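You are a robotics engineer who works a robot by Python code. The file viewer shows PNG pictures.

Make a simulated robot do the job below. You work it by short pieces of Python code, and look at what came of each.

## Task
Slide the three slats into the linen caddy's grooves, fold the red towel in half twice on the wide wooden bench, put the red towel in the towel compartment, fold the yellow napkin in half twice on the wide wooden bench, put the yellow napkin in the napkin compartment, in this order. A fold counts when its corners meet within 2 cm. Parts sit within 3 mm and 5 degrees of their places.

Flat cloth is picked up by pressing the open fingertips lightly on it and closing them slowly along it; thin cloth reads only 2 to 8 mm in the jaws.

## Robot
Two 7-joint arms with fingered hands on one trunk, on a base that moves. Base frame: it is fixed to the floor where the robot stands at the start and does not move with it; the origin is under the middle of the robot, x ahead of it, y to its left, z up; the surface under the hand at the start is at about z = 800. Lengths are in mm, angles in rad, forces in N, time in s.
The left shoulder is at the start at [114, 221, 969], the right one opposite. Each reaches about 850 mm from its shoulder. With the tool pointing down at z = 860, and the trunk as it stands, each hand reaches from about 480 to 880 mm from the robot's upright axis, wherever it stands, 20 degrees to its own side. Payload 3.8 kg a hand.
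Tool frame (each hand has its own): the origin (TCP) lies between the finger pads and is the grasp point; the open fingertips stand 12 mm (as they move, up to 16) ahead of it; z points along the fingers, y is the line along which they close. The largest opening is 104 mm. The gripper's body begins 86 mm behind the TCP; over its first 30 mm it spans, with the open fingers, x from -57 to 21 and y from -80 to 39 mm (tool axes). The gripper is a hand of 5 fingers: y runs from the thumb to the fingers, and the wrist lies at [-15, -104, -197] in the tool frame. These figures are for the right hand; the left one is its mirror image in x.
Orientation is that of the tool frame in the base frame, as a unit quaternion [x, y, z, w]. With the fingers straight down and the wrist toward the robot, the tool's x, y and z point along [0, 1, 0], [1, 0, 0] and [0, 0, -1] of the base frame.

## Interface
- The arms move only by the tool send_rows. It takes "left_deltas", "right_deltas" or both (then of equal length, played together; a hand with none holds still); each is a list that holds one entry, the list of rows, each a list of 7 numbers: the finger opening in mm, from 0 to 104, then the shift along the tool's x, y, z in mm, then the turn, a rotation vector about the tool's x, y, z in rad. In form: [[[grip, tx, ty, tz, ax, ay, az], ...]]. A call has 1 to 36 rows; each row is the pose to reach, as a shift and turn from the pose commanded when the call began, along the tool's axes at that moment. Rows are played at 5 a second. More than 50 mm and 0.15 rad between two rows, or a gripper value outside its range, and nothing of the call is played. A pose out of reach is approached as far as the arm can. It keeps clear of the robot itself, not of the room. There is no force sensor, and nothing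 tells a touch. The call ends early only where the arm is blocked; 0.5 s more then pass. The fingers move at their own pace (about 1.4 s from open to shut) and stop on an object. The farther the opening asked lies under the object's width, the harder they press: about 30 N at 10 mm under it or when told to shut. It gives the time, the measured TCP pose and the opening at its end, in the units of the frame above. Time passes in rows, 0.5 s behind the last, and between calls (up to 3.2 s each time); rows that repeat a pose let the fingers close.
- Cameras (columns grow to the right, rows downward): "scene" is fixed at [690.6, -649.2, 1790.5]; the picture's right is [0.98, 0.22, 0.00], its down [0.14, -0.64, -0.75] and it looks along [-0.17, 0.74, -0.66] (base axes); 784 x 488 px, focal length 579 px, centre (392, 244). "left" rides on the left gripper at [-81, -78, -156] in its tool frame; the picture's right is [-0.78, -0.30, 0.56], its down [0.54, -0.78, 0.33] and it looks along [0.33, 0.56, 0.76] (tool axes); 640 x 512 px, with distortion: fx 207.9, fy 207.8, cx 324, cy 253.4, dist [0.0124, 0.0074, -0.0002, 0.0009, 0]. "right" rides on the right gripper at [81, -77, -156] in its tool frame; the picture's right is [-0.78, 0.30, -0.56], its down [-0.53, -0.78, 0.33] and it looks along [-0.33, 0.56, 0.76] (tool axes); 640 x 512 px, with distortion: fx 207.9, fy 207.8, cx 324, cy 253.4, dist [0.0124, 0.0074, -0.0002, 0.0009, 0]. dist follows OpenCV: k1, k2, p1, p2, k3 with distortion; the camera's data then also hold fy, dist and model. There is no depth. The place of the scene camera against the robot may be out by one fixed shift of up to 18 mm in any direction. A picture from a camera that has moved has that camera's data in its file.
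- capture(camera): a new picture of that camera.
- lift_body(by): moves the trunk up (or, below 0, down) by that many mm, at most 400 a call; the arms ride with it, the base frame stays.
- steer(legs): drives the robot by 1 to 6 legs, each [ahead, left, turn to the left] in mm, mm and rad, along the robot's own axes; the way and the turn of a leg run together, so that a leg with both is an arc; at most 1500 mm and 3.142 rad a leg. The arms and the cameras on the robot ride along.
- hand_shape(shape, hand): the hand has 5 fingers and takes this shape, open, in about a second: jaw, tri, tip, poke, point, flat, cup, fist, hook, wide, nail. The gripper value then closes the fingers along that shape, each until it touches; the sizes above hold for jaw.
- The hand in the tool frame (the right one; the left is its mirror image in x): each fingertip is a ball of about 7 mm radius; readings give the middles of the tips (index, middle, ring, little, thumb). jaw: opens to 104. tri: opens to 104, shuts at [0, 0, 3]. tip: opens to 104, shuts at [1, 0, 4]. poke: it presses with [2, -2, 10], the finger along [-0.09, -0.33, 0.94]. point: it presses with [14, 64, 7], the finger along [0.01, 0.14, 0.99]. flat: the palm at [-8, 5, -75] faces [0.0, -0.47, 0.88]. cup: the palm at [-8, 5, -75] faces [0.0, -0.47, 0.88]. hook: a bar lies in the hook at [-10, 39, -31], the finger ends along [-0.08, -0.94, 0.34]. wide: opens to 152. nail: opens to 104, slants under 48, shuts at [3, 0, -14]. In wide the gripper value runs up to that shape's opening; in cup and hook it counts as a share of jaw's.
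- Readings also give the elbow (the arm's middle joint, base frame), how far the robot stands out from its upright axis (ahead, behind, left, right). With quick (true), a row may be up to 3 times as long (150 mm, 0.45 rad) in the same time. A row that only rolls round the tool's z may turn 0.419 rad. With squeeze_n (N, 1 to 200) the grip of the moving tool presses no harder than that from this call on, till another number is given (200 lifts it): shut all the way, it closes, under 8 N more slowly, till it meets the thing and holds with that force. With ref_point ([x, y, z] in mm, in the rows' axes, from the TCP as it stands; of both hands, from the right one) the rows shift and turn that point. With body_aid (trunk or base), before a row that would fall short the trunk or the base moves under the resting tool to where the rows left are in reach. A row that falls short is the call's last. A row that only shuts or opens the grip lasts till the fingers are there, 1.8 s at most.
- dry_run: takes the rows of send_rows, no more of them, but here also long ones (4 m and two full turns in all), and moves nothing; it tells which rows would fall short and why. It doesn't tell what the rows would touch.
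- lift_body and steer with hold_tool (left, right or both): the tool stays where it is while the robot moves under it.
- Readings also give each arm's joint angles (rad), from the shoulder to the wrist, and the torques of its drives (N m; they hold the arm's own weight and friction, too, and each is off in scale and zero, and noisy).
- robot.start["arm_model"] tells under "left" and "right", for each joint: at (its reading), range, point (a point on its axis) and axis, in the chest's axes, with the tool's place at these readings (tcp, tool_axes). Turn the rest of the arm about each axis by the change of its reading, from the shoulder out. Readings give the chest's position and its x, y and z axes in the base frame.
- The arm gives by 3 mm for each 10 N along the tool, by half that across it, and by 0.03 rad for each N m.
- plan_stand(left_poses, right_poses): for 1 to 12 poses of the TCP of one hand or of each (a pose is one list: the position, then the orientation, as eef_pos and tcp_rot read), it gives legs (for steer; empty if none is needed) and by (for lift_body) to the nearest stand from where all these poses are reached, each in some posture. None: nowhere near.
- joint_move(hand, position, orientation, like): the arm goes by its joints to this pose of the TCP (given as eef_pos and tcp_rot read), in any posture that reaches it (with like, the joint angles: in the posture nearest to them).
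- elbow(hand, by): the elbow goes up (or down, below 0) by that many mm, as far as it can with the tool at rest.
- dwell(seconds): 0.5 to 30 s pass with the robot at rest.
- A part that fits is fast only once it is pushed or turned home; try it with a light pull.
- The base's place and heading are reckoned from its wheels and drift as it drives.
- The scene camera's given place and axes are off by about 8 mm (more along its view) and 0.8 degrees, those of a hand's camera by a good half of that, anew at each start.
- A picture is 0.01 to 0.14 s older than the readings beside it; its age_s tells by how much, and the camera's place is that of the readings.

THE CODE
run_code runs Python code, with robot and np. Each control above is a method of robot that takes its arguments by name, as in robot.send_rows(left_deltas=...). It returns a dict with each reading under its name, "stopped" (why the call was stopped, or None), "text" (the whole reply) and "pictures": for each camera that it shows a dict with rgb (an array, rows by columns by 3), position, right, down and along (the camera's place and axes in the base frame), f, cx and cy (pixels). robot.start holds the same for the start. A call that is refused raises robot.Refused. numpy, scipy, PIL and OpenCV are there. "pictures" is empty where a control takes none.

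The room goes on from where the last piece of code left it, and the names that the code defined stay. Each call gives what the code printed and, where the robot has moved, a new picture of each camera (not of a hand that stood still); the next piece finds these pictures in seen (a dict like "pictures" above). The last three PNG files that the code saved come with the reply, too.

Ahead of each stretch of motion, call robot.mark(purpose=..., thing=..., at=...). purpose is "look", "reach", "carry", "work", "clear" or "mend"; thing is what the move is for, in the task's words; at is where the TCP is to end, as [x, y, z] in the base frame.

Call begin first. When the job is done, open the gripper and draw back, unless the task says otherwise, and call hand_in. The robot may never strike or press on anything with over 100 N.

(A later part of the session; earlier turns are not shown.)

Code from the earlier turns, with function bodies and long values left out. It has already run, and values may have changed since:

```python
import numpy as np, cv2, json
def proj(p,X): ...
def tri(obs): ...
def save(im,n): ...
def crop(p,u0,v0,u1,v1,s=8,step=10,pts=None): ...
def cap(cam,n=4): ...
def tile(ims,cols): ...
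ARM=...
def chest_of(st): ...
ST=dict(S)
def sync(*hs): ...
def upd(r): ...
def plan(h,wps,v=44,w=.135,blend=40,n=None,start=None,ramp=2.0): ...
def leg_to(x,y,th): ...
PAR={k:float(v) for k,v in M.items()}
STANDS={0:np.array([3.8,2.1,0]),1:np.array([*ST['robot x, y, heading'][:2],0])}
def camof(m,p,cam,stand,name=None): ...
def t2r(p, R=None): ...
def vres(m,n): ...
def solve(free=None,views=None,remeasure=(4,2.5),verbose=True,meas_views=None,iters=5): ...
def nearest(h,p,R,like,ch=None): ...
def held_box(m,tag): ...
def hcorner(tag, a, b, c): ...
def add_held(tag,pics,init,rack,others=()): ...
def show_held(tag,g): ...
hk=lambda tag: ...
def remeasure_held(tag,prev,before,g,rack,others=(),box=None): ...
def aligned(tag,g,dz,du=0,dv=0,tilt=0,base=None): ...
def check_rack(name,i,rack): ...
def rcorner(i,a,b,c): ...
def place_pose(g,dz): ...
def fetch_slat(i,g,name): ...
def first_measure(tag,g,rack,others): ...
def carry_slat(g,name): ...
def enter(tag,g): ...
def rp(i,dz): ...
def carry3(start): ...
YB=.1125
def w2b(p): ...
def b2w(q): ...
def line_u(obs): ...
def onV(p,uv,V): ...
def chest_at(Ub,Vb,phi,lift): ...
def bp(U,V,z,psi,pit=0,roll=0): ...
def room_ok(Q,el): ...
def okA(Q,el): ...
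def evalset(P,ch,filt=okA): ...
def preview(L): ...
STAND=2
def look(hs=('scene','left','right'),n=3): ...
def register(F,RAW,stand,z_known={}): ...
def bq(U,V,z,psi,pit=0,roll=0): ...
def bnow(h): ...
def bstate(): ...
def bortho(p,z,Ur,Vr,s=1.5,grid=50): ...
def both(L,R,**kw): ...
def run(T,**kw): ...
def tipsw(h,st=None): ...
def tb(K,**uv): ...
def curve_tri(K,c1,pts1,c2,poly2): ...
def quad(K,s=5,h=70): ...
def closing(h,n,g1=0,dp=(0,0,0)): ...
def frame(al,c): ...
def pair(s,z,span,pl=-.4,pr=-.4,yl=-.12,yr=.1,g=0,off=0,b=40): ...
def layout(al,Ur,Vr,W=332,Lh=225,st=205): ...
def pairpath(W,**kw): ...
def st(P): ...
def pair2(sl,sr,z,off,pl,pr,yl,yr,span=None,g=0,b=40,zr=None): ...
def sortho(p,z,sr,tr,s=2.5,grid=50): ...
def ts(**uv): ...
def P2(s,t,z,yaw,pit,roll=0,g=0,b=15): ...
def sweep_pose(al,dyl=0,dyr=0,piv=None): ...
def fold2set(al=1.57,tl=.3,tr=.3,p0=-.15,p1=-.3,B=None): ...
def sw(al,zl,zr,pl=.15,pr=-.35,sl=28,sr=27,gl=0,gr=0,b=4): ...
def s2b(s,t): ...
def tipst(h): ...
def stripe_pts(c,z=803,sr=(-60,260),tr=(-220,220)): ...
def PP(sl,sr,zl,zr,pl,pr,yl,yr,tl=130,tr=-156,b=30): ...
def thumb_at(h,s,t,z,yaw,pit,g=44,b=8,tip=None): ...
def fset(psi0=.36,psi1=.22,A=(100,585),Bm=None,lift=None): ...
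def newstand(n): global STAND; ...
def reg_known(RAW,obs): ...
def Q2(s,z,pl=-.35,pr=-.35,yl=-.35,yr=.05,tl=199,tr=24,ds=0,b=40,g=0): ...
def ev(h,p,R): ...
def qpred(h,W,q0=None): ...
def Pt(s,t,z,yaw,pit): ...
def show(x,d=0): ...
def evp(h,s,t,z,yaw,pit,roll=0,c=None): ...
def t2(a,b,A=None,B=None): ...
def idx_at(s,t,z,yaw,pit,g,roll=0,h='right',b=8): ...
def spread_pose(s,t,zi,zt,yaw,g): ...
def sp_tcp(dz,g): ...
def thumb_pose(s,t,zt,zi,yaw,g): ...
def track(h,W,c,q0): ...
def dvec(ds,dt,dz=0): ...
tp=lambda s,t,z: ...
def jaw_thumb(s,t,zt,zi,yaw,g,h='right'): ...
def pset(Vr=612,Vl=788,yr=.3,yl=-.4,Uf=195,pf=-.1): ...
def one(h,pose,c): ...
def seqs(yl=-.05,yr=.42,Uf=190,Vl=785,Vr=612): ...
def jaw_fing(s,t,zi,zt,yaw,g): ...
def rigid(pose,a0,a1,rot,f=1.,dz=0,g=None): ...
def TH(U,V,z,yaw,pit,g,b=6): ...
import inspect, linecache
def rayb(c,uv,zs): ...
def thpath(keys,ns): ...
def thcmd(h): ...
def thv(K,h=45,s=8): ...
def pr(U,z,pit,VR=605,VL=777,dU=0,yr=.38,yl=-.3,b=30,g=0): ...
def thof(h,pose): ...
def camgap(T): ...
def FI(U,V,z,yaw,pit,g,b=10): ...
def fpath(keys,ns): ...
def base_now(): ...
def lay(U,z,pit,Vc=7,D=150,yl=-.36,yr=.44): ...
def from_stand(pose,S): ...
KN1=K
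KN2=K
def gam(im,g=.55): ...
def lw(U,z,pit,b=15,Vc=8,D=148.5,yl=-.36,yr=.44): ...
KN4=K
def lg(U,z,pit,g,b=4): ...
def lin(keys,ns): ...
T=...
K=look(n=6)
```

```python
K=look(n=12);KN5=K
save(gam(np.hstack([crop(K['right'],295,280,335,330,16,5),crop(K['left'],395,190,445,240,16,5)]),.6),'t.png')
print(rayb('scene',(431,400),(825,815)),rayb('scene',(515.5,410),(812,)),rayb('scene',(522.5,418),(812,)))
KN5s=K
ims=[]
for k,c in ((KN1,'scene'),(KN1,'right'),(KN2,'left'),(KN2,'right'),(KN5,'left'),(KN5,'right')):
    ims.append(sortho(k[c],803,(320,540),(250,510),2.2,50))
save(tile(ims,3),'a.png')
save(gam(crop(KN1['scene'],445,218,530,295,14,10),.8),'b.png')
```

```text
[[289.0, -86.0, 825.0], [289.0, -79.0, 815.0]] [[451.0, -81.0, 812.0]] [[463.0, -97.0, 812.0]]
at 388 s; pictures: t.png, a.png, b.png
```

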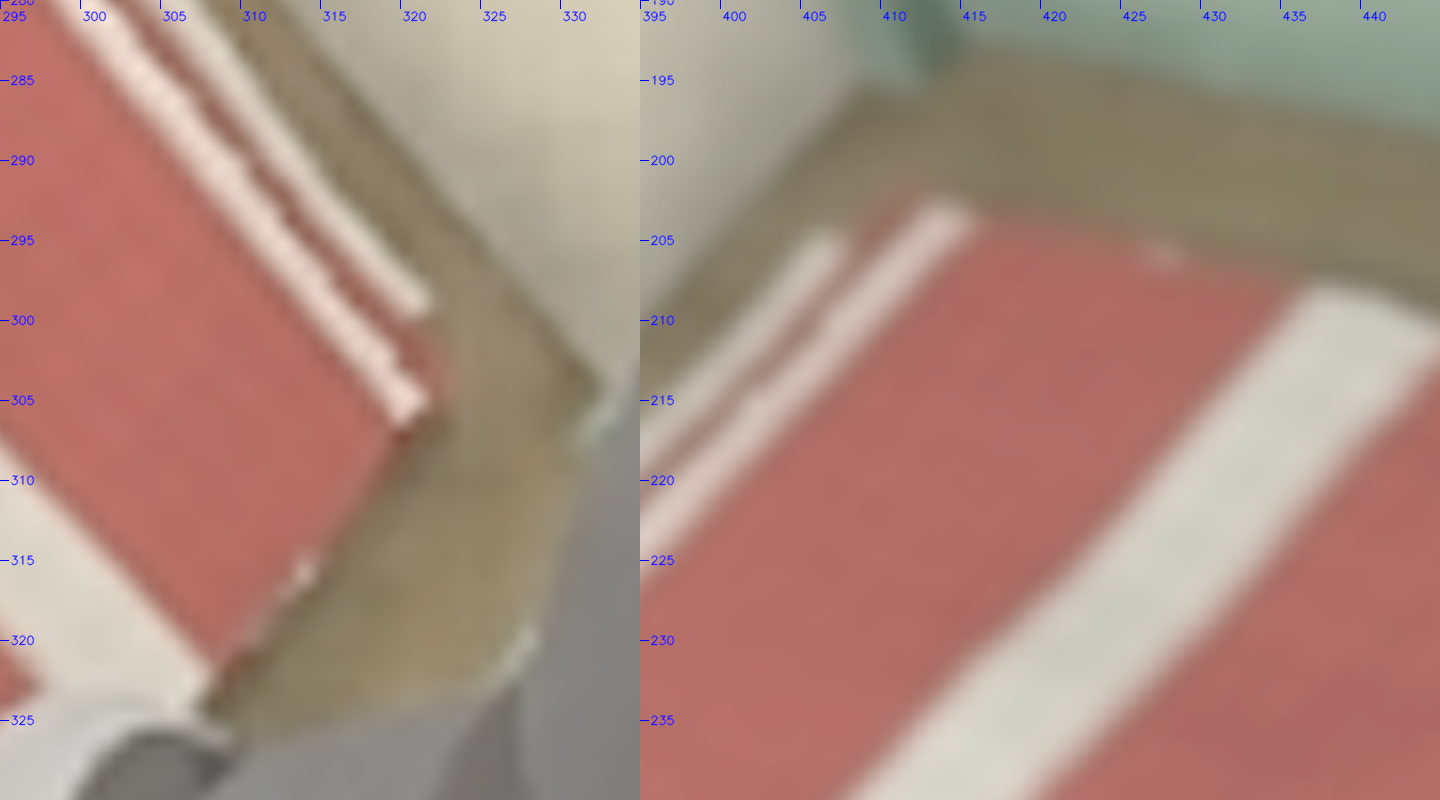

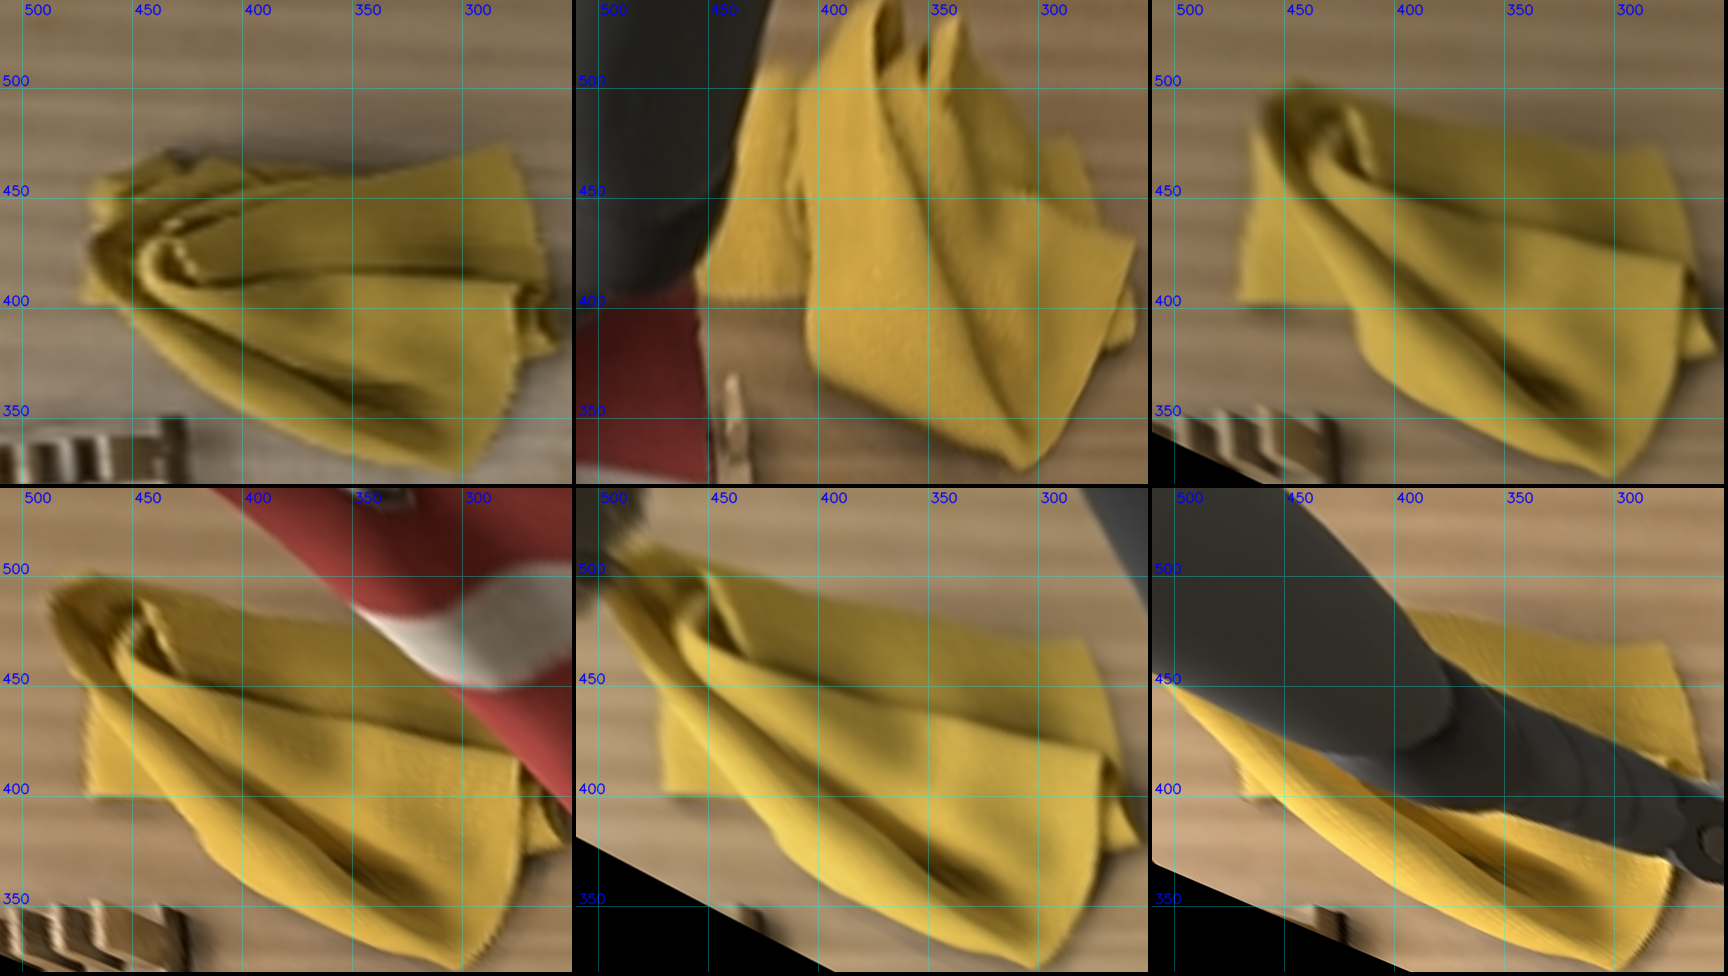

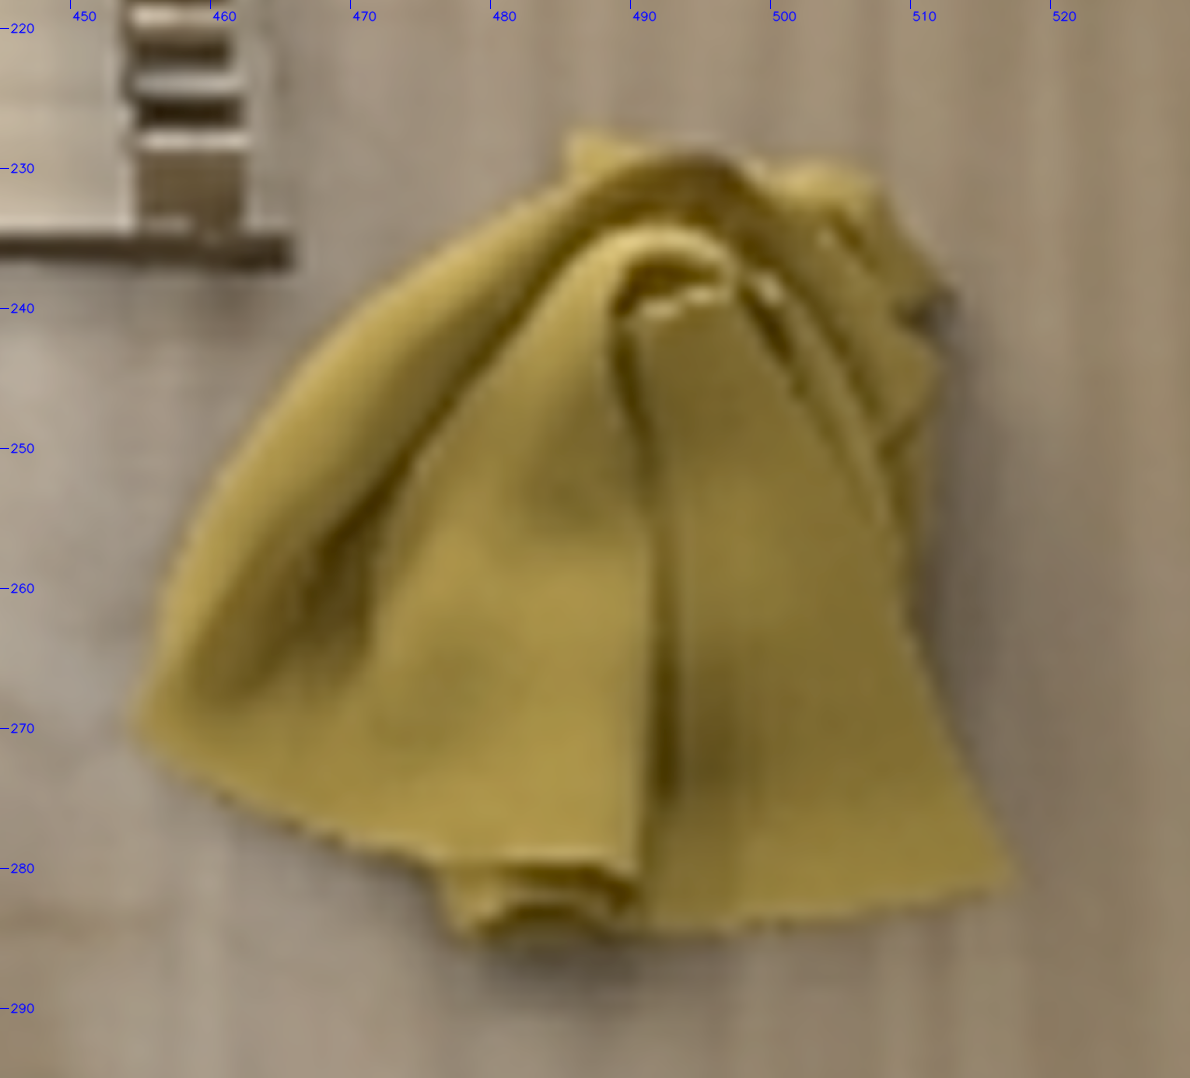

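```python
ks=sorted([k for k in linecache.cache if k.startswith('code')],key=lambda s:int(s[4:]));print(len(ks),ks[-1])
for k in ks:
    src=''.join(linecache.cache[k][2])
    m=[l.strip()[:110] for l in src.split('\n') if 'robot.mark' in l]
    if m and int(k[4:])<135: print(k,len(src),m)
```

```text
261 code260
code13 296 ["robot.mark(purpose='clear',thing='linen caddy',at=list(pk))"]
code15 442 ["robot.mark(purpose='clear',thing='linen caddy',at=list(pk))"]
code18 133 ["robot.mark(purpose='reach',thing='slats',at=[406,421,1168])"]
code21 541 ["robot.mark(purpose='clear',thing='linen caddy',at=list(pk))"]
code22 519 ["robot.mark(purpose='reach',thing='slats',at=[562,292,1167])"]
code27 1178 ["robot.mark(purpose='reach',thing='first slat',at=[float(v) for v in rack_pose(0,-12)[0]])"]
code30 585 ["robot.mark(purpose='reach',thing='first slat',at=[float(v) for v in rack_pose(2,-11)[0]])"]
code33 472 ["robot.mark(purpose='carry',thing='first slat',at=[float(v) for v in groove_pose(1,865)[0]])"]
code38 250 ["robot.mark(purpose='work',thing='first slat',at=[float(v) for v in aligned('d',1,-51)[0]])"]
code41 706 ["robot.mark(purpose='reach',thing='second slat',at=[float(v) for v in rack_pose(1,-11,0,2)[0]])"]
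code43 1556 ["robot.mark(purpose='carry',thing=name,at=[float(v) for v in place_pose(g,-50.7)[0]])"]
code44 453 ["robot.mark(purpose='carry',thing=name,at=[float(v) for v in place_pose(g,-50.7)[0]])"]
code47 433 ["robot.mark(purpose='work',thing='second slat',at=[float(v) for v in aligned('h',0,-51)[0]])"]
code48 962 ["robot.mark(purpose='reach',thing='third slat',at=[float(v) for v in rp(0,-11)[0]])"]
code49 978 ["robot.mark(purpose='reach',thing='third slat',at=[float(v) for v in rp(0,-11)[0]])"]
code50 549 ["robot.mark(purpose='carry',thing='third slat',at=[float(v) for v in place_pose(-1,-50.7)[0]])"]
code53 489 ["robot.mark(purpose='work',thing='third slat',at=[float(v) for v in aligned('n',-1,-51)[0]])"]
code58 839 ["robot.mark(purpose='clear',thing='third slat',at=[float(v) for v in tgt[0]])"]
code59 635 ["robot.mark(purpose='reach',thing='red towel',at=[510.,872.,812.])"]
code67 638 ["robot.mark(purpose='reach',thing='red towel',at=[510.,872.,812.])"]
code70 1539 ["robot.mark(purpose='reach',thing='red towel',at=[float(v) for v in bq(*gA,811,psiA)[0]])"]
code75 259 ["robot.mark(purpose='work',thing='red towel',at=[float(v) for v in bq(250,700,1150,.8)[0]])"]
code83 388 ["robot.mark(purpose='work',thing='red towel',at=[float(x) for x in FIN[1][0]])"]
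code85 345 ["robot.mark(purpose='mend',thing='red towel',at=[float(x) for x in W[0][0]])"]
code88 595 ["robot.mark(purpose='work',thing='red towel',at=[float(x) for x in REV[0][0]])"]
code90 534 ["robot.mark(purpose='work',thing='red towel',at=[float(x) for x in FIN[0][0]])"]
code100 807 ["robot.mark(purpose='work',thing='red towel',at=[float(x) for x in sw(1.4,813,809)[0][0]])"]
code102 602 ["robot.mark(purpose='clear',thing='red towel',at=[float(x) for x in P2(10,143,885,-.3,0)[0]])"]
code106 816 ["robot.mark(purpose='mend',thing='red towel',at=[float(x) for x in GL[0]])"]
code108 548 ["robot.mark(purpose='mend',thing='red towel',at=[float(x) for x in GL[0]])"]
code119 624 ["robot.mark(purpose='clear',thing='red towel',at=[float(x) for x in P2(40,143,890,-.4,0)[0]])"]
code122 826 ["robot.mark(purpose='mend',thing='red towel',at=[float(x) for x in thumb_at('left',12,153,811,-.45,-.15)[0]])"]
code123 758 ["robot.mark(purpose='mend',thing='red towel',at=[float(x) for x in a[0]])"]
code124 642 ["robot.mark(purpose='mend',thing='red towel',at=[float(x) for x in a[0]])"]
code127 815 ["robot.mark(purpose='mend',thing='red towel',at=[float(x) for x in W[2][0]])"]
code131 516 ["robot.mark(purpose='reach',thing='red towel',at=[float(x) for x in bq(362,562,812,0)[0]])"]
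at 388 s; pictures: none, as the robot has not moved
```

```python
save(np.hstack([crop(KN5['left'],185,345,305,485,7,10),crop(KN2['right'],65,120,185,260,7,10)]),'t.png')
save(np.hstack([crop(KN4['right'],0,70,120,210,7,10),crop(KN1['right'],315,320,415,440,8,10)[:980] if False else crop(KN2['left'],235,350,355,490,7,10)]),'a.png')
```

```text
at 388 s; pictures: t.png, a.png
```

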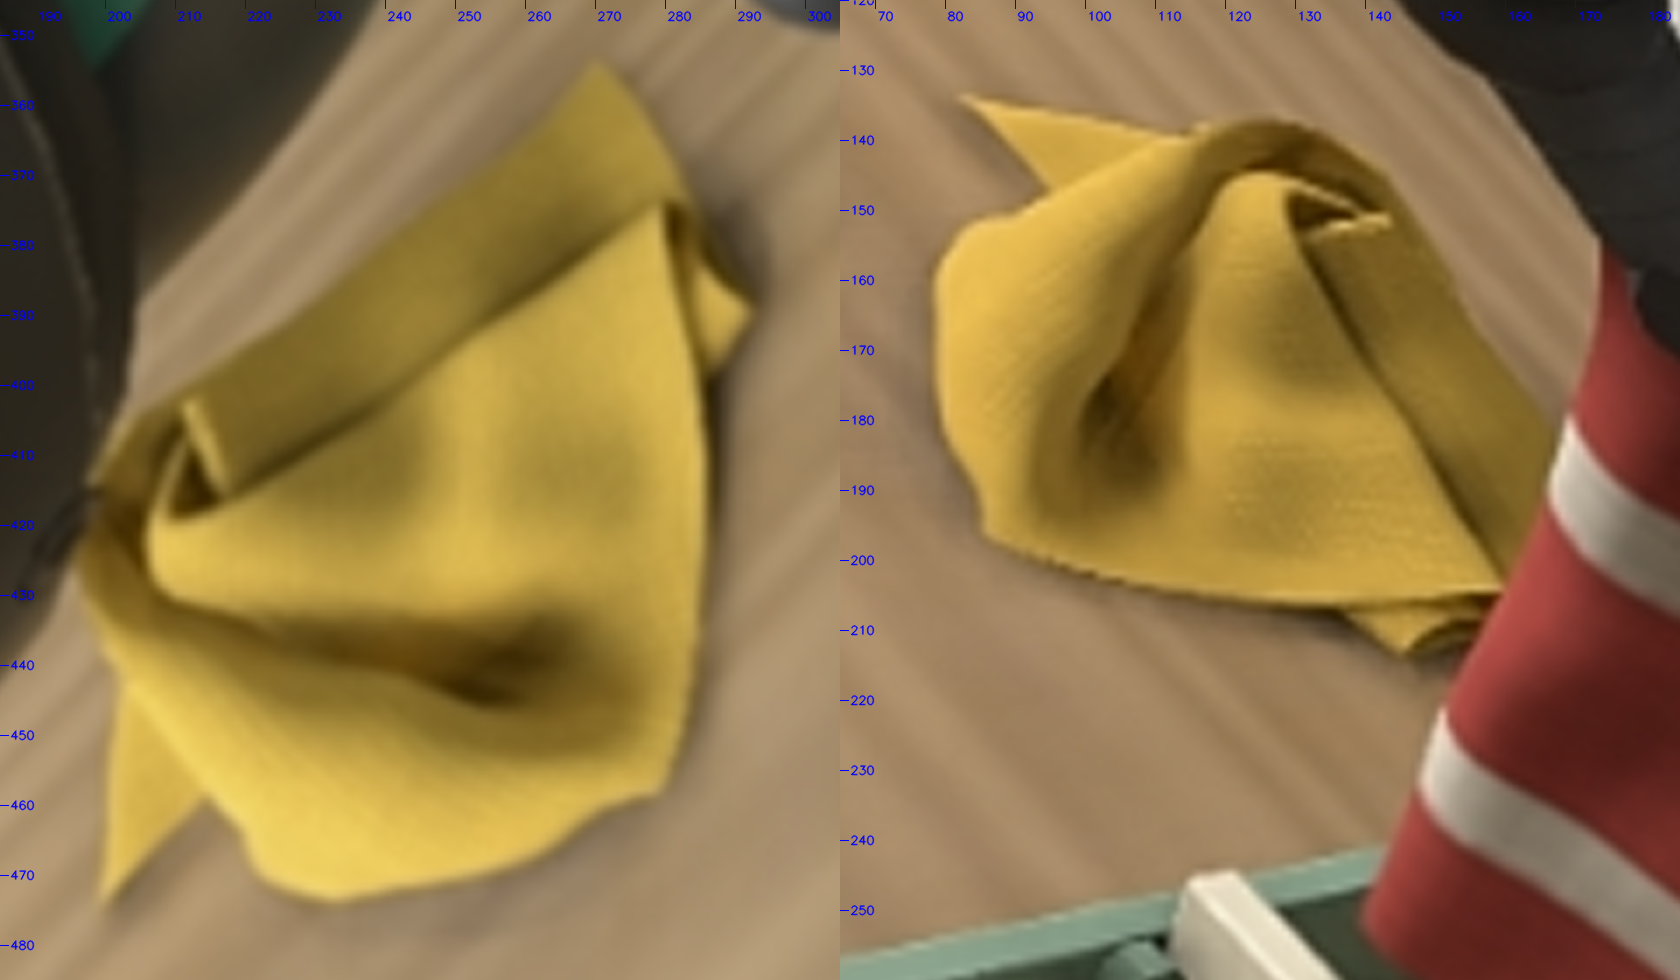

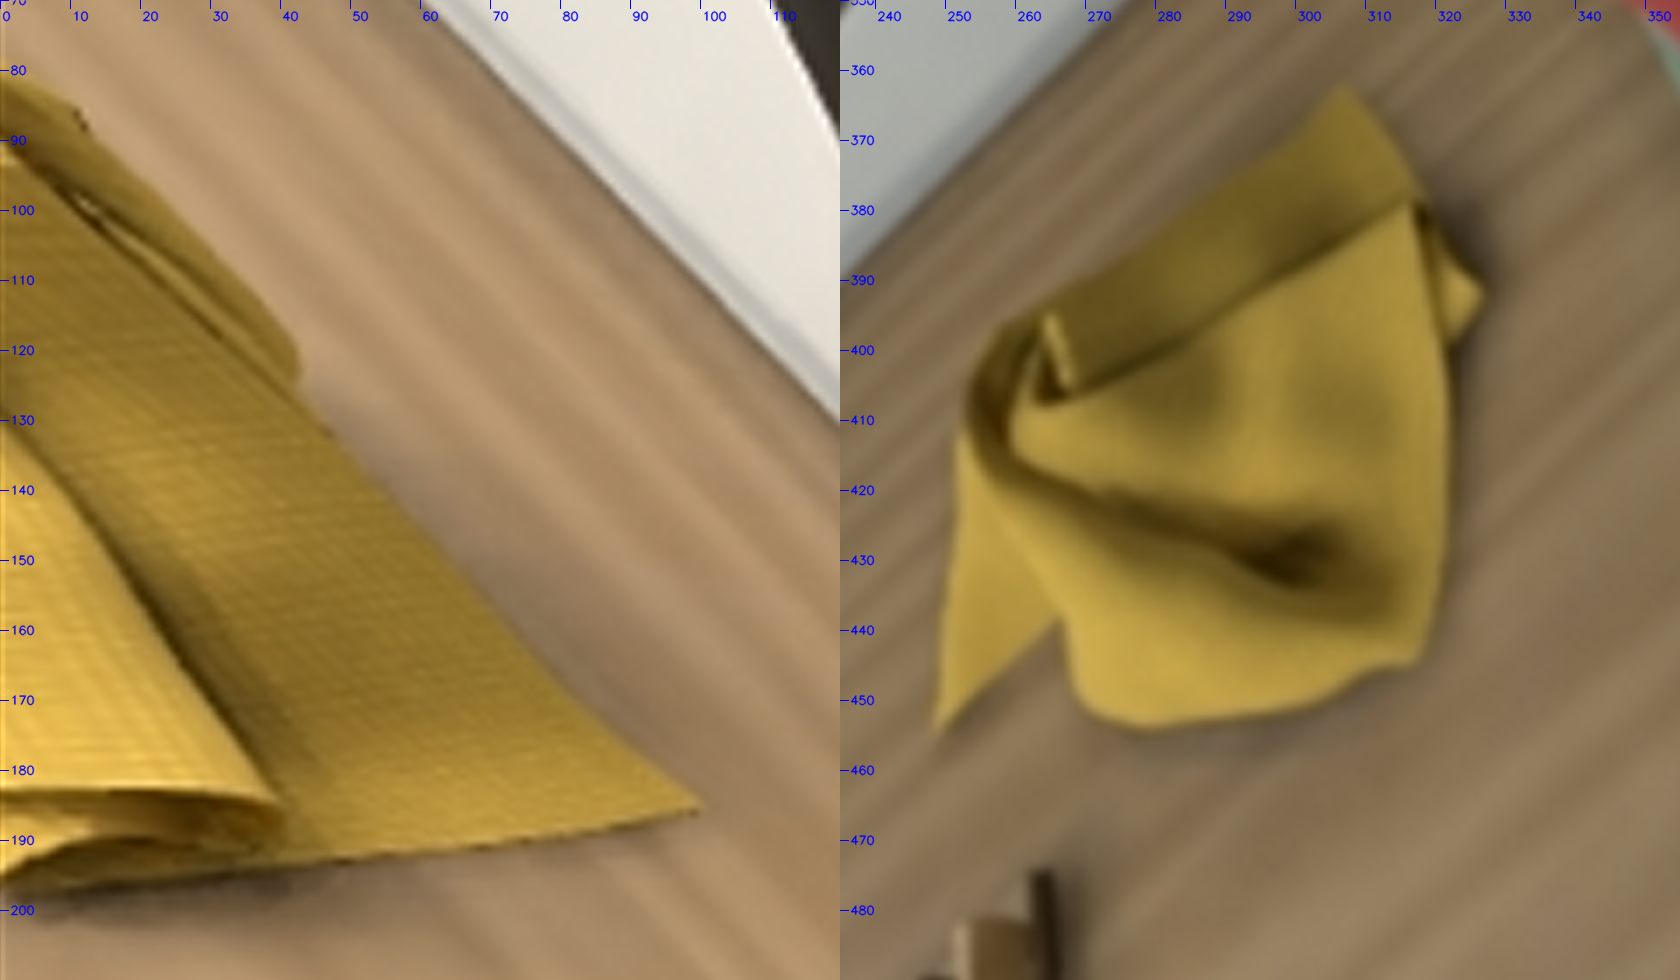

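```python
print({k:(w2b(v).round().tolist()) for k,v in STANDS.items()},base_now())
print([ (k,v) for k,v in ST.items() if 'stand' in k or 'out' in k])
def mt(*a):
    X,e=tri([(k,u) for k,u in a]);return w2b(X).round(1),np.abs(e).max().round(1)
print('C1',mt((KN5['left'],(279.5,458)),(KN2['right'],(85.5,196.5)),(KN2['left'],(317.5,444.5)),(KN1['scene'],(454.3,270))))
print('C2',mt((KN5['left'],(270.5,353.5)),(KN4['right'],(100.5,185.5)),(KN2['left'],(307,362)),(KN1['scene'],(517.8,281))))
print('C3',mt((KN5['left'],(199.5,475)),(KN2['right'],(81.5,133.7)),(KN2['left'],(248.3,455)),(KN1['scene'],(485.5,227.5))))
print('pleat top',mt((KN5['left'],(280,374)),(KN4['right'],(40,185)),(KN2['left'],(316.5,379)),(KN1['scene'],(490,279.7))))
print('pleat bot',mt((KN5['left'],(292.5,390)),(KN2['right'],(145.5,213.5)),(KN2['left'],(327,392)),(KN1['scene'],(478,284.8))))
print('apex',mt((KN5['left'],(212,402)),(KN2['right'],(143,151)),(KN2['left'],(265,395))))
pick=[('left',bp(358,328,809,.7)),('right',bp(458,310,809,2.0)),('left',bp(275,385,875,.55,-.1))]
def fold1(u0): 
    o=[]
    for V,z,pit in ((265,815,0),(385,970,-.2),(200,1110,-.2)): o+=[('left',bp(u0+25,V,z,1.0,pit)),('right',bp(u0+288,V,z,1.8,pit))]
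    return o
import time;t0=time.time()
res=[]
for Ub in (-275,-320):
  for Vb in (-120,-60,0,60,120,180):
    for ph in (.3,.5,.7,.9):
      for lf in (40,130):
        ch=chest_at(Ub,Vb,ph,lf);a=evalset(pick,ch).min();b=[evalset(fold1(u0),ch).min() for u0 in (10,90)]
        res.append((Ub,Vb,ph,lf,round(a,2),round(b[0],2),round(b[1],2)))
    if time.time()-t0>100:break
print(len(res),time.time()-t0)
for key in (lambda r:r[4],lambda r:r[5],lambda r:min(r[4],r[5]),lambda r:min(r[4],r[6])):
    print([tuple(map(float,r)) for r in sorted(res,key=key,reverse=True)[:6]])
```

```text
{0: [-331.0, 2.0, 0.0], 1: [-329.0, 239.0, 0.0], 2: [-248.0, 379.0, 0.0], 3: [-292.0, 394.0, 0.0], 4: [-443.0, 386.0, 0.0], 5: [-268.0, 64.0, 0.0]} (np.float64(-269.0723024515408), np.float64(62.654929991261234), -0.06666114301151606)
[('stands out', [661.0, 380.0, 474.0, 499.0]), ("left joints allow a turn about the tool's z of", [3.491, -2.269]), ("right joints allow a turn about the tool's z of", [2.618, -3.142])]
C1 (array([324.3, 306.9, 797.7]), np.float64(1.3))
C2 (array([475.3, 282.5, 799.8]), np.float64(1.4))
C3 (array([402.2, 474.7, 800.5]), np.float64(1.2))
pleat top (array([407.3, 260. , 817.2]), np.float64(1.0))
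pleat bot (array([380.8, 256. , 801.2]), np.float64(1.0))
apex (array([414.3, 343.9, 875.5]), np.float64(0.8))
96 1.57315993309021
[(-320.0, 0.0, 0.3, 130.0, -0.01, -1.0, -1.0), (-275.0, 0.0, 0.5, 130.0, -0.02, -0.5, -1.0), (-320.0, -60.0, 0.5, 40.0, -0.03, -1.0, -1.0), (-320.0, 120.0, 0.3, 130.0, -0.14, -0.5, -1.0), (-275.0, -120.0, 0.3, 40.0, -1.0, -1.0, -1.0), (-275.0, -120.0, 0.3, 130.0, -1.0, -1.0, -1.0)]
[(-320.0, 0.0, 0.7, 130.0, -1.0, -0.01, -1.0), (-275.0, -120.0, 0.9, 40.0, -1.0, -0.5, -1.0), (-275.0, -60.0, 0.3, 40.0, -1.0, -0.5, -1.0), (-275.0, -60.0, 0.5, 40.0, -1.0, -0.5, -1.0), (-275.0, -60.0, 0.7, 40.0, -1.0, -0.5, -1.0), (-275.0, -60.0, 0.9, 40.0, -1.0, -0.5, -0.5)]
[(-275.0, 0.0, 0.5, 130.0, -0.02, -0.5, -1.0), (-320.0, 120.0, 0.3, 130.0, -0.14, -0.5, -1.0), (-275.0, -120.0, 0.3, 40.0, -1.0, -1.0, -1.0), (-275.0, -120.0, 0.3, 130.0, -1.0, -1.0, -1.0), (-275.0, -120.0, 0.5, 40.0, -1.0, -1.0, -1.0), (-275.0, -120.0, 0.5, 130.0, -1.0, -1.0, -1.0)]
[(-275.0, -120.0, 0.3, 40.0, -1.0, -1.0, -1.0), (-275.0, -120.0, 0.3, 130.0, -1.0, -1.0, -1.0), (-275.0, -120.0, 0.5, 40.0, -1.0, -1.0, -1.0), (-275.0, -120.0, 0.5, 130.0, -1.0, -1.0, -1.0), (-275.0, -120.0, 0.7, 40.0, -1.0, -1.0, -0.04), (-275.0, -120.0, 0.7, 130.0, -1.0, -1.0, -1.0)]
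at 388 s; pictures: none, as the robot has not moved
```

```python
def each(P,ch): return [round(float(evalset([p],ch)[0]),2) for p in P]
for S_ in [(-270,60,0,130),(-270,120,.3,130),(-270,120,.5,130),(-270,180,.3,130),(-270,180,.5,130),(-270,180,.5,40),(-270,240,.3,130),(-270,240,.3,40),(-270,300,.3,130),(-270,300,0,130),(-300,-60,.7,130),(-300,-120,.7,130),(-340,0,.7,130)]:
    ch=chest_at(*S_);print(S_,each(pick,ch),each(fold1(10),ch))
c=chest_of(ST)
for h in ('left','right'): print(h,ARM[h]['wt'],{k:(np.round(v,1).tolist() if np.size(v)<22 else '..') for k,v in ARM[h].items()})
```

```text
(-270, 60, 0, 130) [0.75, -1.0, 0.53] [-0.5, -1.0, -0.5, -1.0, -0.5, -1.0]
(-270, 120, 0.3, 130) [0.5, -1.0, 0.73] [-0.5, 0.69, -0.5, 0.35, -0.5, 0.63]
(-270, 120, 0.5, 130) [0.06, -1.0, 0.69] [-0.5, 0.97, -0.5, 0.75, -0.5, 0.64]
(-270, 180, 0.3, 130) [0.35, -1.0, 0.69] [-0.5, 0.85, -0.5, 0.64, -0.5, 0.58]
(-270, 180, 0.5, 130) [-1.0, -1.0, 0.55] [-0.5, 0.97, -0.5, 0.88, -0.5, 0.59]
(-270, 180, 0.5, 40) [0.14, -1.0, 0.58] [-0.5, 0.75, -0.5, 0.82, -0.5, 0.44]
(-270, 240, 0.3, 130) [0.16, -1.0, 0.63] [-0.5, 0.9, -0.5, 0.82, -0.5, 0.51]
(-270, 240, 0.3, 40) [0.32, -1.0, 0.58] [-0.5, 0.84, -0.5, 0.75, -0.5, 0.4]
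(-270, 300, 0.3, 130) [-1.0, -1.0, 0.49] [-0.5, 0.87, -0.5, 0.77, -1.0, 0.46]
(-270, 300, 0, 130) [0.51, -1.0, 0.53] [-0.5, 0.58, -0.5, 0.44, -0.5, 0.39]
(-300, -60, 0.7, 130) [-1.0, -1.0, 0.32] [0.53, 0.4, 0.47, -1.0, -0.5, 0.73]
(-300, -120, 0.7, 130) [-1.0, -1.0, -1.0] [0.58, -1.0, 0.57, -1.0, -0.5, 0.49]
(-340, 0, 0.7, 130) [-1.0, -1.0, -1.0] [0.55, 0.42, 0.56, -1.0, -0.5, 0.65]
left [  15.05 -104.44 -197.22] {'at': [0.6, 1.6, 0.8, 1.9, 1.7, -1.9, 0.3], 'rng': [[-1.2, 3.0], [-0.4, 2.6], [-2.6, 2.6], [0.0, 2.5], [-2.9, 2.9], [-2.0, 2.0], [-3.0, 3.0]], 'pt': [[39.6, 151.9, 0.2], [39.6, 221.0, 0.2], [39.3, 308.6, 0.7], [44.0, 512.8, 30.8], [64.2, 507.4, 137.8], [103.7, 436.3, 345.5], [150.6, 436.3, 316.9]], 'ax': [[0.0, -1.0, -0.0], [0.8, 0.0, 0.6], [0.0, -1.0, -0.0], [1.0, 0.0, -0.2], [-0.2, 0.3, -0.9], [-0.2, -0.9, -0.3], [-0.9, 0.0, 0.5]], 'tcp': [273.5, 421.2, 200.7], 'R': [[0.0, 0.9, 0.4], [1.0, -0.0, 0.0], [0.0, 0.4, -0.9]], 'q4': '..', 'dist': '..', 'wt': [15.0, -104.4, -197.2]}
right [ -14.94 -104.47 -197.2 ] {'at': [2.3, 0.2, -1.1, 1.7, -1.8, 2.0, -1.7], 'rng': [[-1.2, 3.0], [-0.4, 2.6], [-2.6, 2.6], [0.0, 2.5], [-2.9, 2.9], [-2.0, 2.0], [-3.0, 3.0]], 'pt': [[39.6, -152.2, 0.1], [39.6, -221.2, 0.1], [101.8, -237.9, 59.6], [241.3, -250.8, 211.3], [232.4, -159.3, 269.9], [170.7, 40.1, 348.7], [217.7, 40.1, 320.1]], 'ax': [[0.0, -1.0, -0.0], [0.7, 0.0, -0.7], [0.7, -0.2, 0.7], [-0.7, -0.4, 0.6], [-0.3, 0.9, 0.4], [-0.5, 0.2, -0.8], [0.9, 0.0, -0.5]], 'tcp': [340.5, 55.1, 203.9], 'R': [[-0.0, 0.9, 0.4], [1.0, 0.0, 0.0], [0.0, 0.4, -0.9]], 'q4': '..', 'dist': '..', 'wt': [-14.9, -104.5, -197.2]}
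at 388 s; pictures: none, as the robot has not moved
```

```python
def fposes(AL_,c,yl_=-.65,yr_=.55,hw=130):
    n=np.array([np.cos(AL_),np.sin(AL_)]);t=np.array([-n[1],n[0]]);o=[]
    for s,z,pits in ((22,813,(0,)),(135,965,(0,-.25)),(-20,1095,(0,-.25))):
        for h,sg,y in (('left',1,yl_),('right',-1,yr_)): o.append([(h,bp(*(np.array(c)+n*s+t*sg*hw),z,AL_+y,p)) for p in pits])
    return o
def sc(PP,ch):
    m=9
    for alt in PP:
        m=min(m,max(evalset([p],ch)[0] for p in alt))
        if m<0:break
    return m
t0=time.time()
for AL_,c in ((1.0,(175,700)),(1.15,(175,690)),(1.3,(175,670)),(1.45,(170,640))):
    PP=fposes(AL_,c);res=[]
    for Ub in (-270,-310,-350,-390):
      for Vb in (220,270,320,370,420,470):
        for ph in (.3,.45,.6,.75,.9,1.05):
          for lf in (40,130):
            res.append((round(float(sc(PP,chest_at(Ub,Vb,ph,lf))),2),Ub,Vb,ph,lf))
    print(AL_,sorted(res,reverse=True)[:7],round(time.time()-t0))
pick=[('left',bp(428,449,809,-.85)),('right',bp(356,320,809,.35)),('left',bp(300,520,1130,-.7,-.2)),('right',bp(300,260,1130,.6,-.2))]
for S_ in [(-269,63,-.07,130),(-265,200,.2,130),(-265,300,.1,130),(-265,300,.3,130),(-265,380,0,130),(-290,350,.2,130),(-290,350,.4,130)]:
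    print(S_,each(pick,chest_at(*S_)))
```

```text
1.0 [(0.74, -270, 370, 0.9, 130), (0.63, -310, 470, 0.75, 130), (0.63, -310, 420, 0.9, 130), (0.61, -270, 370, 0.75, 130), (0.61, -270, 320, 1.05, 130), (0.61, -270, 320, 0.9, 130), (0.61, -310, 320, 0.9, 40)] 8
1.15 [(0.66, -270, 370, 0.9, 130), (0.66, -270, 320, 1.05, 130), (0.63, -310, 420, 0.9, 130), (0.58, -310, 370, 1.05, 130), (0.57, -270, 370, 1.05, 130), (0.57, -270, 270, 1.05, 40), (0.52, -350, 470, 0.9, 130)] 13
1.3 [(0.54, -270, 320, 1.05, 130), (0.52, -310, 370, 1.05, 130), (0.4, -350, 470, 0.9, 130), (0.33, -350, 420, 1.05, 130), (0.25, -350, 470, 1.05, 130), (0.2, -270, 320, 0.9, 130), (0.19, -310, 370, 0.9, 130)] 18
1.45 [(0.22, -350, 420, 1.05, 130), (0.16, -310, 320, 1.05, 130), (0.12, -270, 270, 1.05, 130), (0.07, -350, 370, 1.05, 130), (0.04, -350, 420, 0.9, 130), (0.03, -390, 470, 1.05, 130), (-0.02, -270, 370, 0.45, 130)] 22
(-269, 63, -0.07, 130) [-1.0, -1.0, 0.45, 0.28]
(-265, 200, 0.2, 130) [-1.0, 0.74, 0.83, 0.74]
(-265, 300, 0.1, 130) [-0.01, 0.89, 0.91, 0.7]
(-265, 300, 0.3, 130) [-1.0, 0.86, 0.94, 0.53]
(-265, 380, 0, 130) [0.32, 0.95, 0.8, 0.76]
(-290, 350, 0.2, 130) [-1.0, 1.0, 0.96, 0.68]
(-290, 350, 0.4, 130) [-1.0, 0.79, 0.69, 0.5]
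at 388 s; pictures: none, as the robot has not moved
```

```python
t0=time.time()
for AL_,c in ((1.3,(175,670)),(1.45,(165,640)),(1.57,(155,630))):
    PP=fposes(AL_,c);res=[]
    for Ub in (-295,-330,-365):
      for Vb in (200,250,300,350,400,450):
        for ph in (1.05,1.2,1.35,1.5):
          for lf in (70,130):
            res.append((round(float(sc(PP,chest_at(Ub,Vb,ph,lf))),2),Ub,Vb,ph,lf))
    print(AL_,sorted(res,reverse=True)[:7],round(time.time()-t0))
for yl_ in (-.85,-.5):
    pick=[('left',bp(428,449,809,yl_)),('right',bp(356,320,809,.35)),('left',bp(300,520,1130,-.7,-.2)),('right',bp(300,260,1130,.6,-.2))]
    res=[]
    for Ub in (-255,-270):
      for Vb in (300,350,400,450,500):
        for ph in (-.3,-.15,0,.15):
            res.append((round(float(evalset(pick,chest_at(Ub,Vb,ph,130)).min()),2),Ub,Vb,ph))
    print(yl_,sorted(res,reverse=True)[:10])
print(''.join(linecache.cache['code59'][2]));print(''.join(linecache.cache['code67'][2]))
```

```text
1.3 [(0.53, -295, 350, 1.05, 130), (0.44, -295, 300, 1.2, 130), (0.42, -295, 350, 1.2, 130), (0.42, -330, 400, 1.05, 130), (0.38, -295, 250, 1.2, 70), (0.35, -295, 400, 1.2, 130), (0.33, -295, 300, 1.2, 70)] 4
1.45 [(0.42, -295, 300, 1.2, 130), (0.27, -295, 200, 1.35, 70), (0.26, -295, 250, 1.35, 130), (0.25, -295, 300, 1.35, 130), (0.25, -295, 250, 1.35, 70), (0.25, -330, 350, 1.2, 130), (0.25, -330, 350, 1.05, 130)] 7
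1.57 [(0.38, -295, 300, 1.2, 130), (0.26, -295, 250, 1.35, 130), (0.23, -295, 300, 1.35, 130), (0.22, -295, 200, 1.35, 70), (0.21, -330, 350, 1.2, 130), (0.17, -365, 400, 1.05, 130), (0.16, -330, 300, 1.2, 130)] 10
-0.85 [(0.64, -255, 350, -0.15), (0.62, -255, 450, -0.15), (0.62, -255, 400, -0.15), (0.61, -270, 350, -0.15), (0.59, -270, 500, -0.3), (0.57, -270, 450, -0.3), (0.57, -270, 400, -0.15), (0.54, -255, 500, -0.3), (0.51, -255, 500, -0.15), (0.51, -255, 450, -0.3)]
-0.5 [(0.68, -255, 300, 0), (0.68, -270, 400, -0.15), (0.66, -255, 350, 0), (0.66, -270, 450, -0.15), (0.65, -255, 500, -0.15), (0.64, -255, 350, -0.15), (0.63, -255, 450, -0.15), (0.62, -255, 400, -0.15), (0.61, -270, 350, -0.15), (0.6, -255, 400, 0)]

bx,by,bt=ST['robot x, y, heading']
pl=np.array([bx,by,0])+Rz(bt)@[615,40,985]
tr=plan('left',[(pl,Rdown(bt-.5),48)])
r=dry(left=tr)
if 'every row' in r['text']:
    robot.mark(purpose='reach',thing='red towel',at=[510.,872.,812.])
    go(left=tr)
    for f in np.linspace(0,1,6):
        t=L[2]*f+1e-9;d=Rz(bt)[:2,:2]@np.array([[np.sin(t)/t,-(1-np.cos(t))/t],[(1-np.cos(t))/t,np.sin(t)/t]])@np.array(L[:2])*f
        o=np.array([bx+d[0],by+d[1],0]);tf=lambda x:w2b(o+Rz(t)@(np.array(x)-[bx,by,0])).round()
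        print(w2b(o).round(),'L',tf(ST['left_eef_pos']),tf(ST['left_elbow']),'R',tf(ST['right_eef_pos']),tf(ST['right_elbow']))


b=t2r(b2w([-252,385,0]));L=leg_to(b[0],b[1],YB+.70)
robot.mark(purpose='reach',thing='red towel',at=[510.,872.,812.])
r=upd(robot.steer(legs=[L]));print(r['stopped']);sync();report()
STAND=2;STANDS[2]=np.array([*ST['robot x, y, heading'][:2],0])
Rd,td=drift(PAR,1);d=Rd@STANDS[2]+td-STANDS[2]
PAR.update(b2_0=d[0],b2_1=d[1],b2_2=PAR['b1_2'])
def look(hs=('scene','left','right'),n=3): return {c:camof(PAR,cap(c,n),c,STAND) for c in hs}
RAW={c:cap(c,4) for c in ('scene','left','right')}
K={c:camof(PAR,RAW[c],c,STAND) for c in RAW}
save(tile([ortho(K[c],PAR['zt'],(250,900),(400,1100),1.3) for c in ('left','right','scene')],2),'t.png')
at 388 s; pictures: none, as the robot has not moved
```

```python
def drive(S,n,hold=None):
    b=t2r(b2w([S[0],S[1],0]));Lg=leg_to(b[0],b[1],YB+S[2]-PAR['b%d_2'%STAND]);print(Lg);preview(Lg)
    r=upd(robot.steer(legs=[Lg],**({'hold_tool':hold} if hold else {})));print(r['stopped']);sync();newstand(n);print(base_now())
robot.mark(purpose='reach',thing='yellow napkin',at=t2r(b2w([428,449,809])).round().tolist())
drive((-264,400,-.13),6)
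RAW={c:cap(c,8) for c in ('scene','left','right')}
K={c:camof(PAR,RAW[c],c,STAND) for c in RAW}
save(np.hstack([sortho(K[c],801,(280,540),(230,530),2.7,50) for c in ('left','right')]),'a.png')
```

```text
[-28.074796612943775, 336.2696722107399, -0.06333885698848395]
[-268.   64.    0.] L [322.  83. 946.] [  35.  450. 1098.] R [323. -64. 946.] [ -43. -381. 1104.]
[-269.  149.    0.] L [321. 158. 946.] [  40.  530. 1098.] R [321.  11. 946.] [ -50. -300. 1104.]
[-268.  233.    0.] L [322. 233. 946.] [  47.  609. 1098.] R [319.  86. 946.] [ -57. -219. 1104.]
[-266.  317.    0.] L [324. 308. 946.] [  55.  689. 1098.] R [319. 161. 946.] [ -62. -138. 1104.]
[-263.  402.    0.] L [327. 382. 946.] [  64.  768. 1098.] R [320. 236. 946.] [ -66.  -57. 1104.]
None
(np.float64(-265.50406275364725), np.float64(394.4906087020629), -0.12866114301151604)
at 391 s; pictures: scene, right, left, a.png
```

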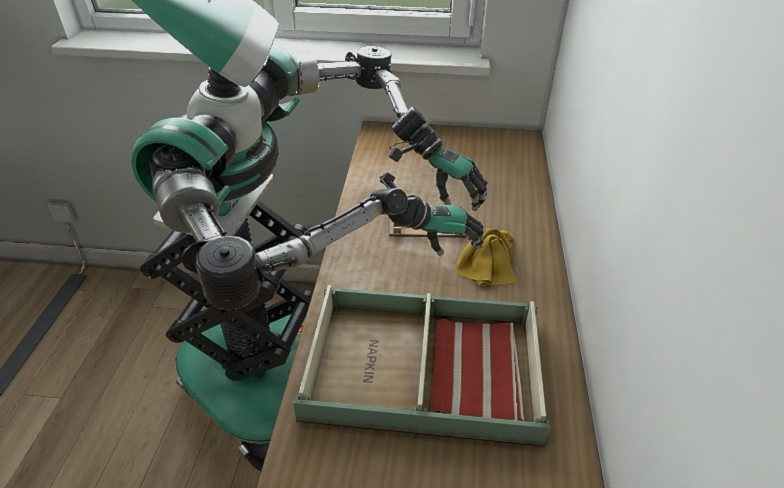

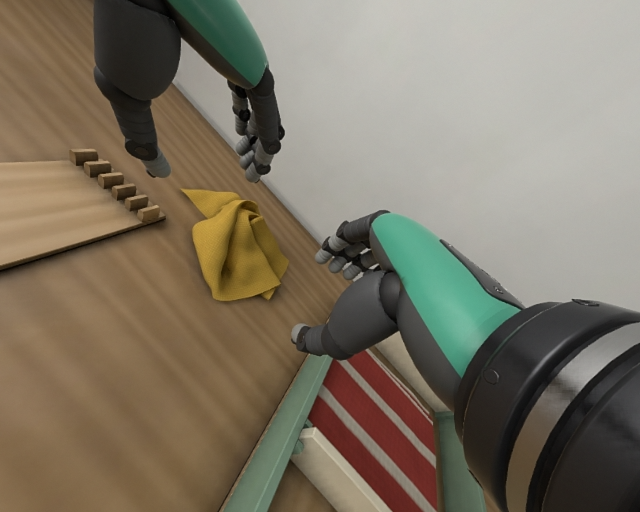

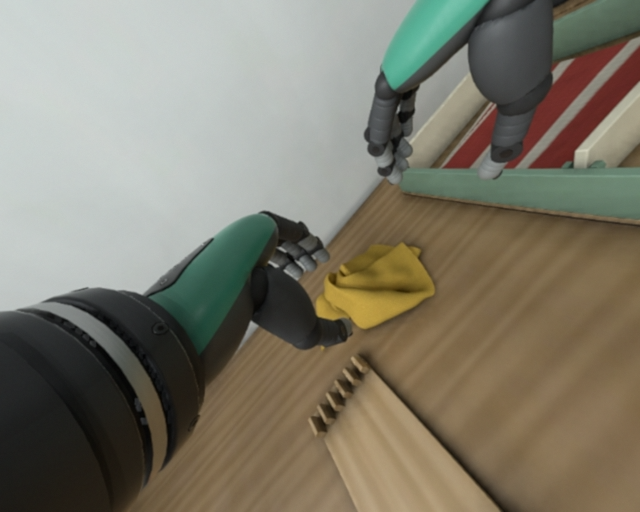

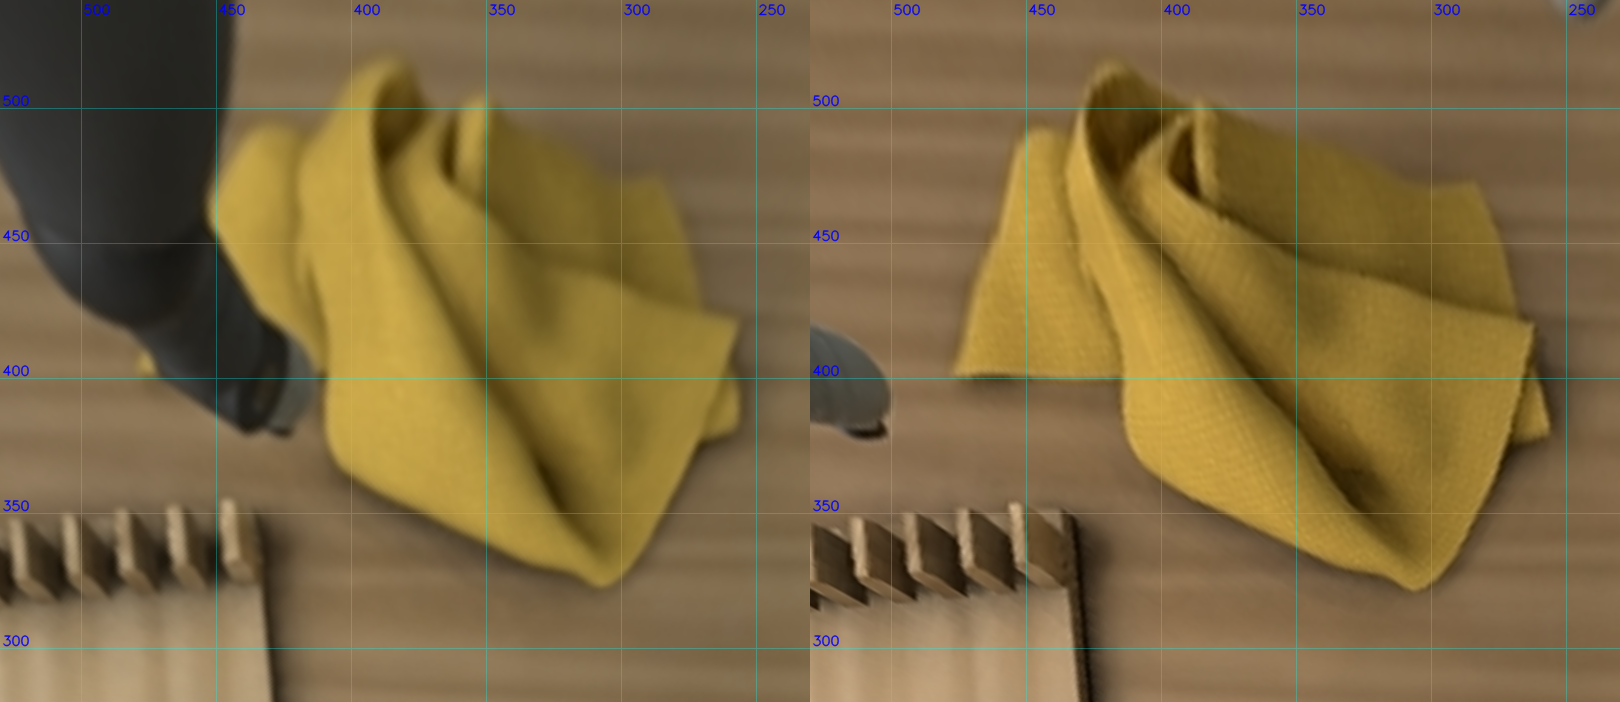

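```python
KN6=K
PL=lambda z,pit=0,g=44,b=10: P2(430,449,z,-.72,pit,0,g,b)
PR=lambda z,pit=0,g=44,b=10: P2(353,321,z,.5,pit,0,g,b)
T=dict(left=plan('left',[P2(385,452,925,-.6,-.15,0,48,30),P2(415,460,868,-.72,-.05,0,44)],v=22,n=10),right=plan('right',[P2(322,285,915,.48,-.15,0,48,30),P2(335,311,868,.5,-.05,0,44)],v=22,n=10))
print(camgap(T))
for h in T:
    for q,e in qpred(h,T[h][::4]+T[h][-1:]): print(q,e)
run(T)
K=look(n=10);KN7=K
for c,X in (('right',(335,315,805)),('left',(420,450,805))):print(proj(K[c],b2w(X)))
save(np.hstack([crop(K['right'],190,200,370,420,5,20),crop(K['left'],270,180,450,400,5,20)]),'t.png')
save(np.hstack([sortho(K[c],801,(280,540),(230,530),2.7,50) for c in ('left','right')]),'a.png')
```

```text
97.04068078270406
[ 1.6   0.8  -1.48  1.93  0.72 -0.99  1.03] [  61.  770. 1100.]
[ 1.54  0.83 -1.4   1.68  1.08 -0.87  0.52] [  55.  778. 1092.]
[ 1.46  0.69 -1.34  1.32  1.34 -0.87  0.03] [  72.  744. 1069.]
[ 1.44  0.68 -1.32  1.29  1.34 -0.88 -0.01] [  73.  740. 1065.]
[ 1.57  0.88 -1.44  1.86  0.95 -0.79  0.66] [ -63.  -59. 1097.]
[ 1.59  0.7  -1.49  1.7   1.08 -0.85  0.54] [ -25.  -24. 1095.]
[ 1.55  0.54 -1.51  1.52  1.12 -0.88  0.46] [   2.   14. 1081.]
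[ 1.55  0.53 -1.51  1.51  1.13 -0.88  0.46] [   3.   17. 1080.]
left pos [698.1 541.1 866.4] err [ 2.5 -0.8 -1.6] rot err [0.001, -0.005, -0.0] grip 45.1 q [1.553, 0.689, -1.496, 1.29, 1.433, -0.796, 0.017] elbow [330.8, 781.9, 1087.1]
right pos [633.4 384.  866.4] err [ 0.8 -0.9 -1.6] rot err [0.0, 0.001, 0.002] grip 45.1 q [1.56, 0.532, -1.538, 1.506, 1.14, -0.862, 0.461] elbow [337.1, 56.9, 1082.3]
chest [40.8, 405.5, 1135.8] bow 0.162 base [26.5, 401.4, -0.02] t 393.3
[284.3  300.73]
[359.26 294.4 ]
at 393 s; pictures: scene, right, left, t.png, a.png
```

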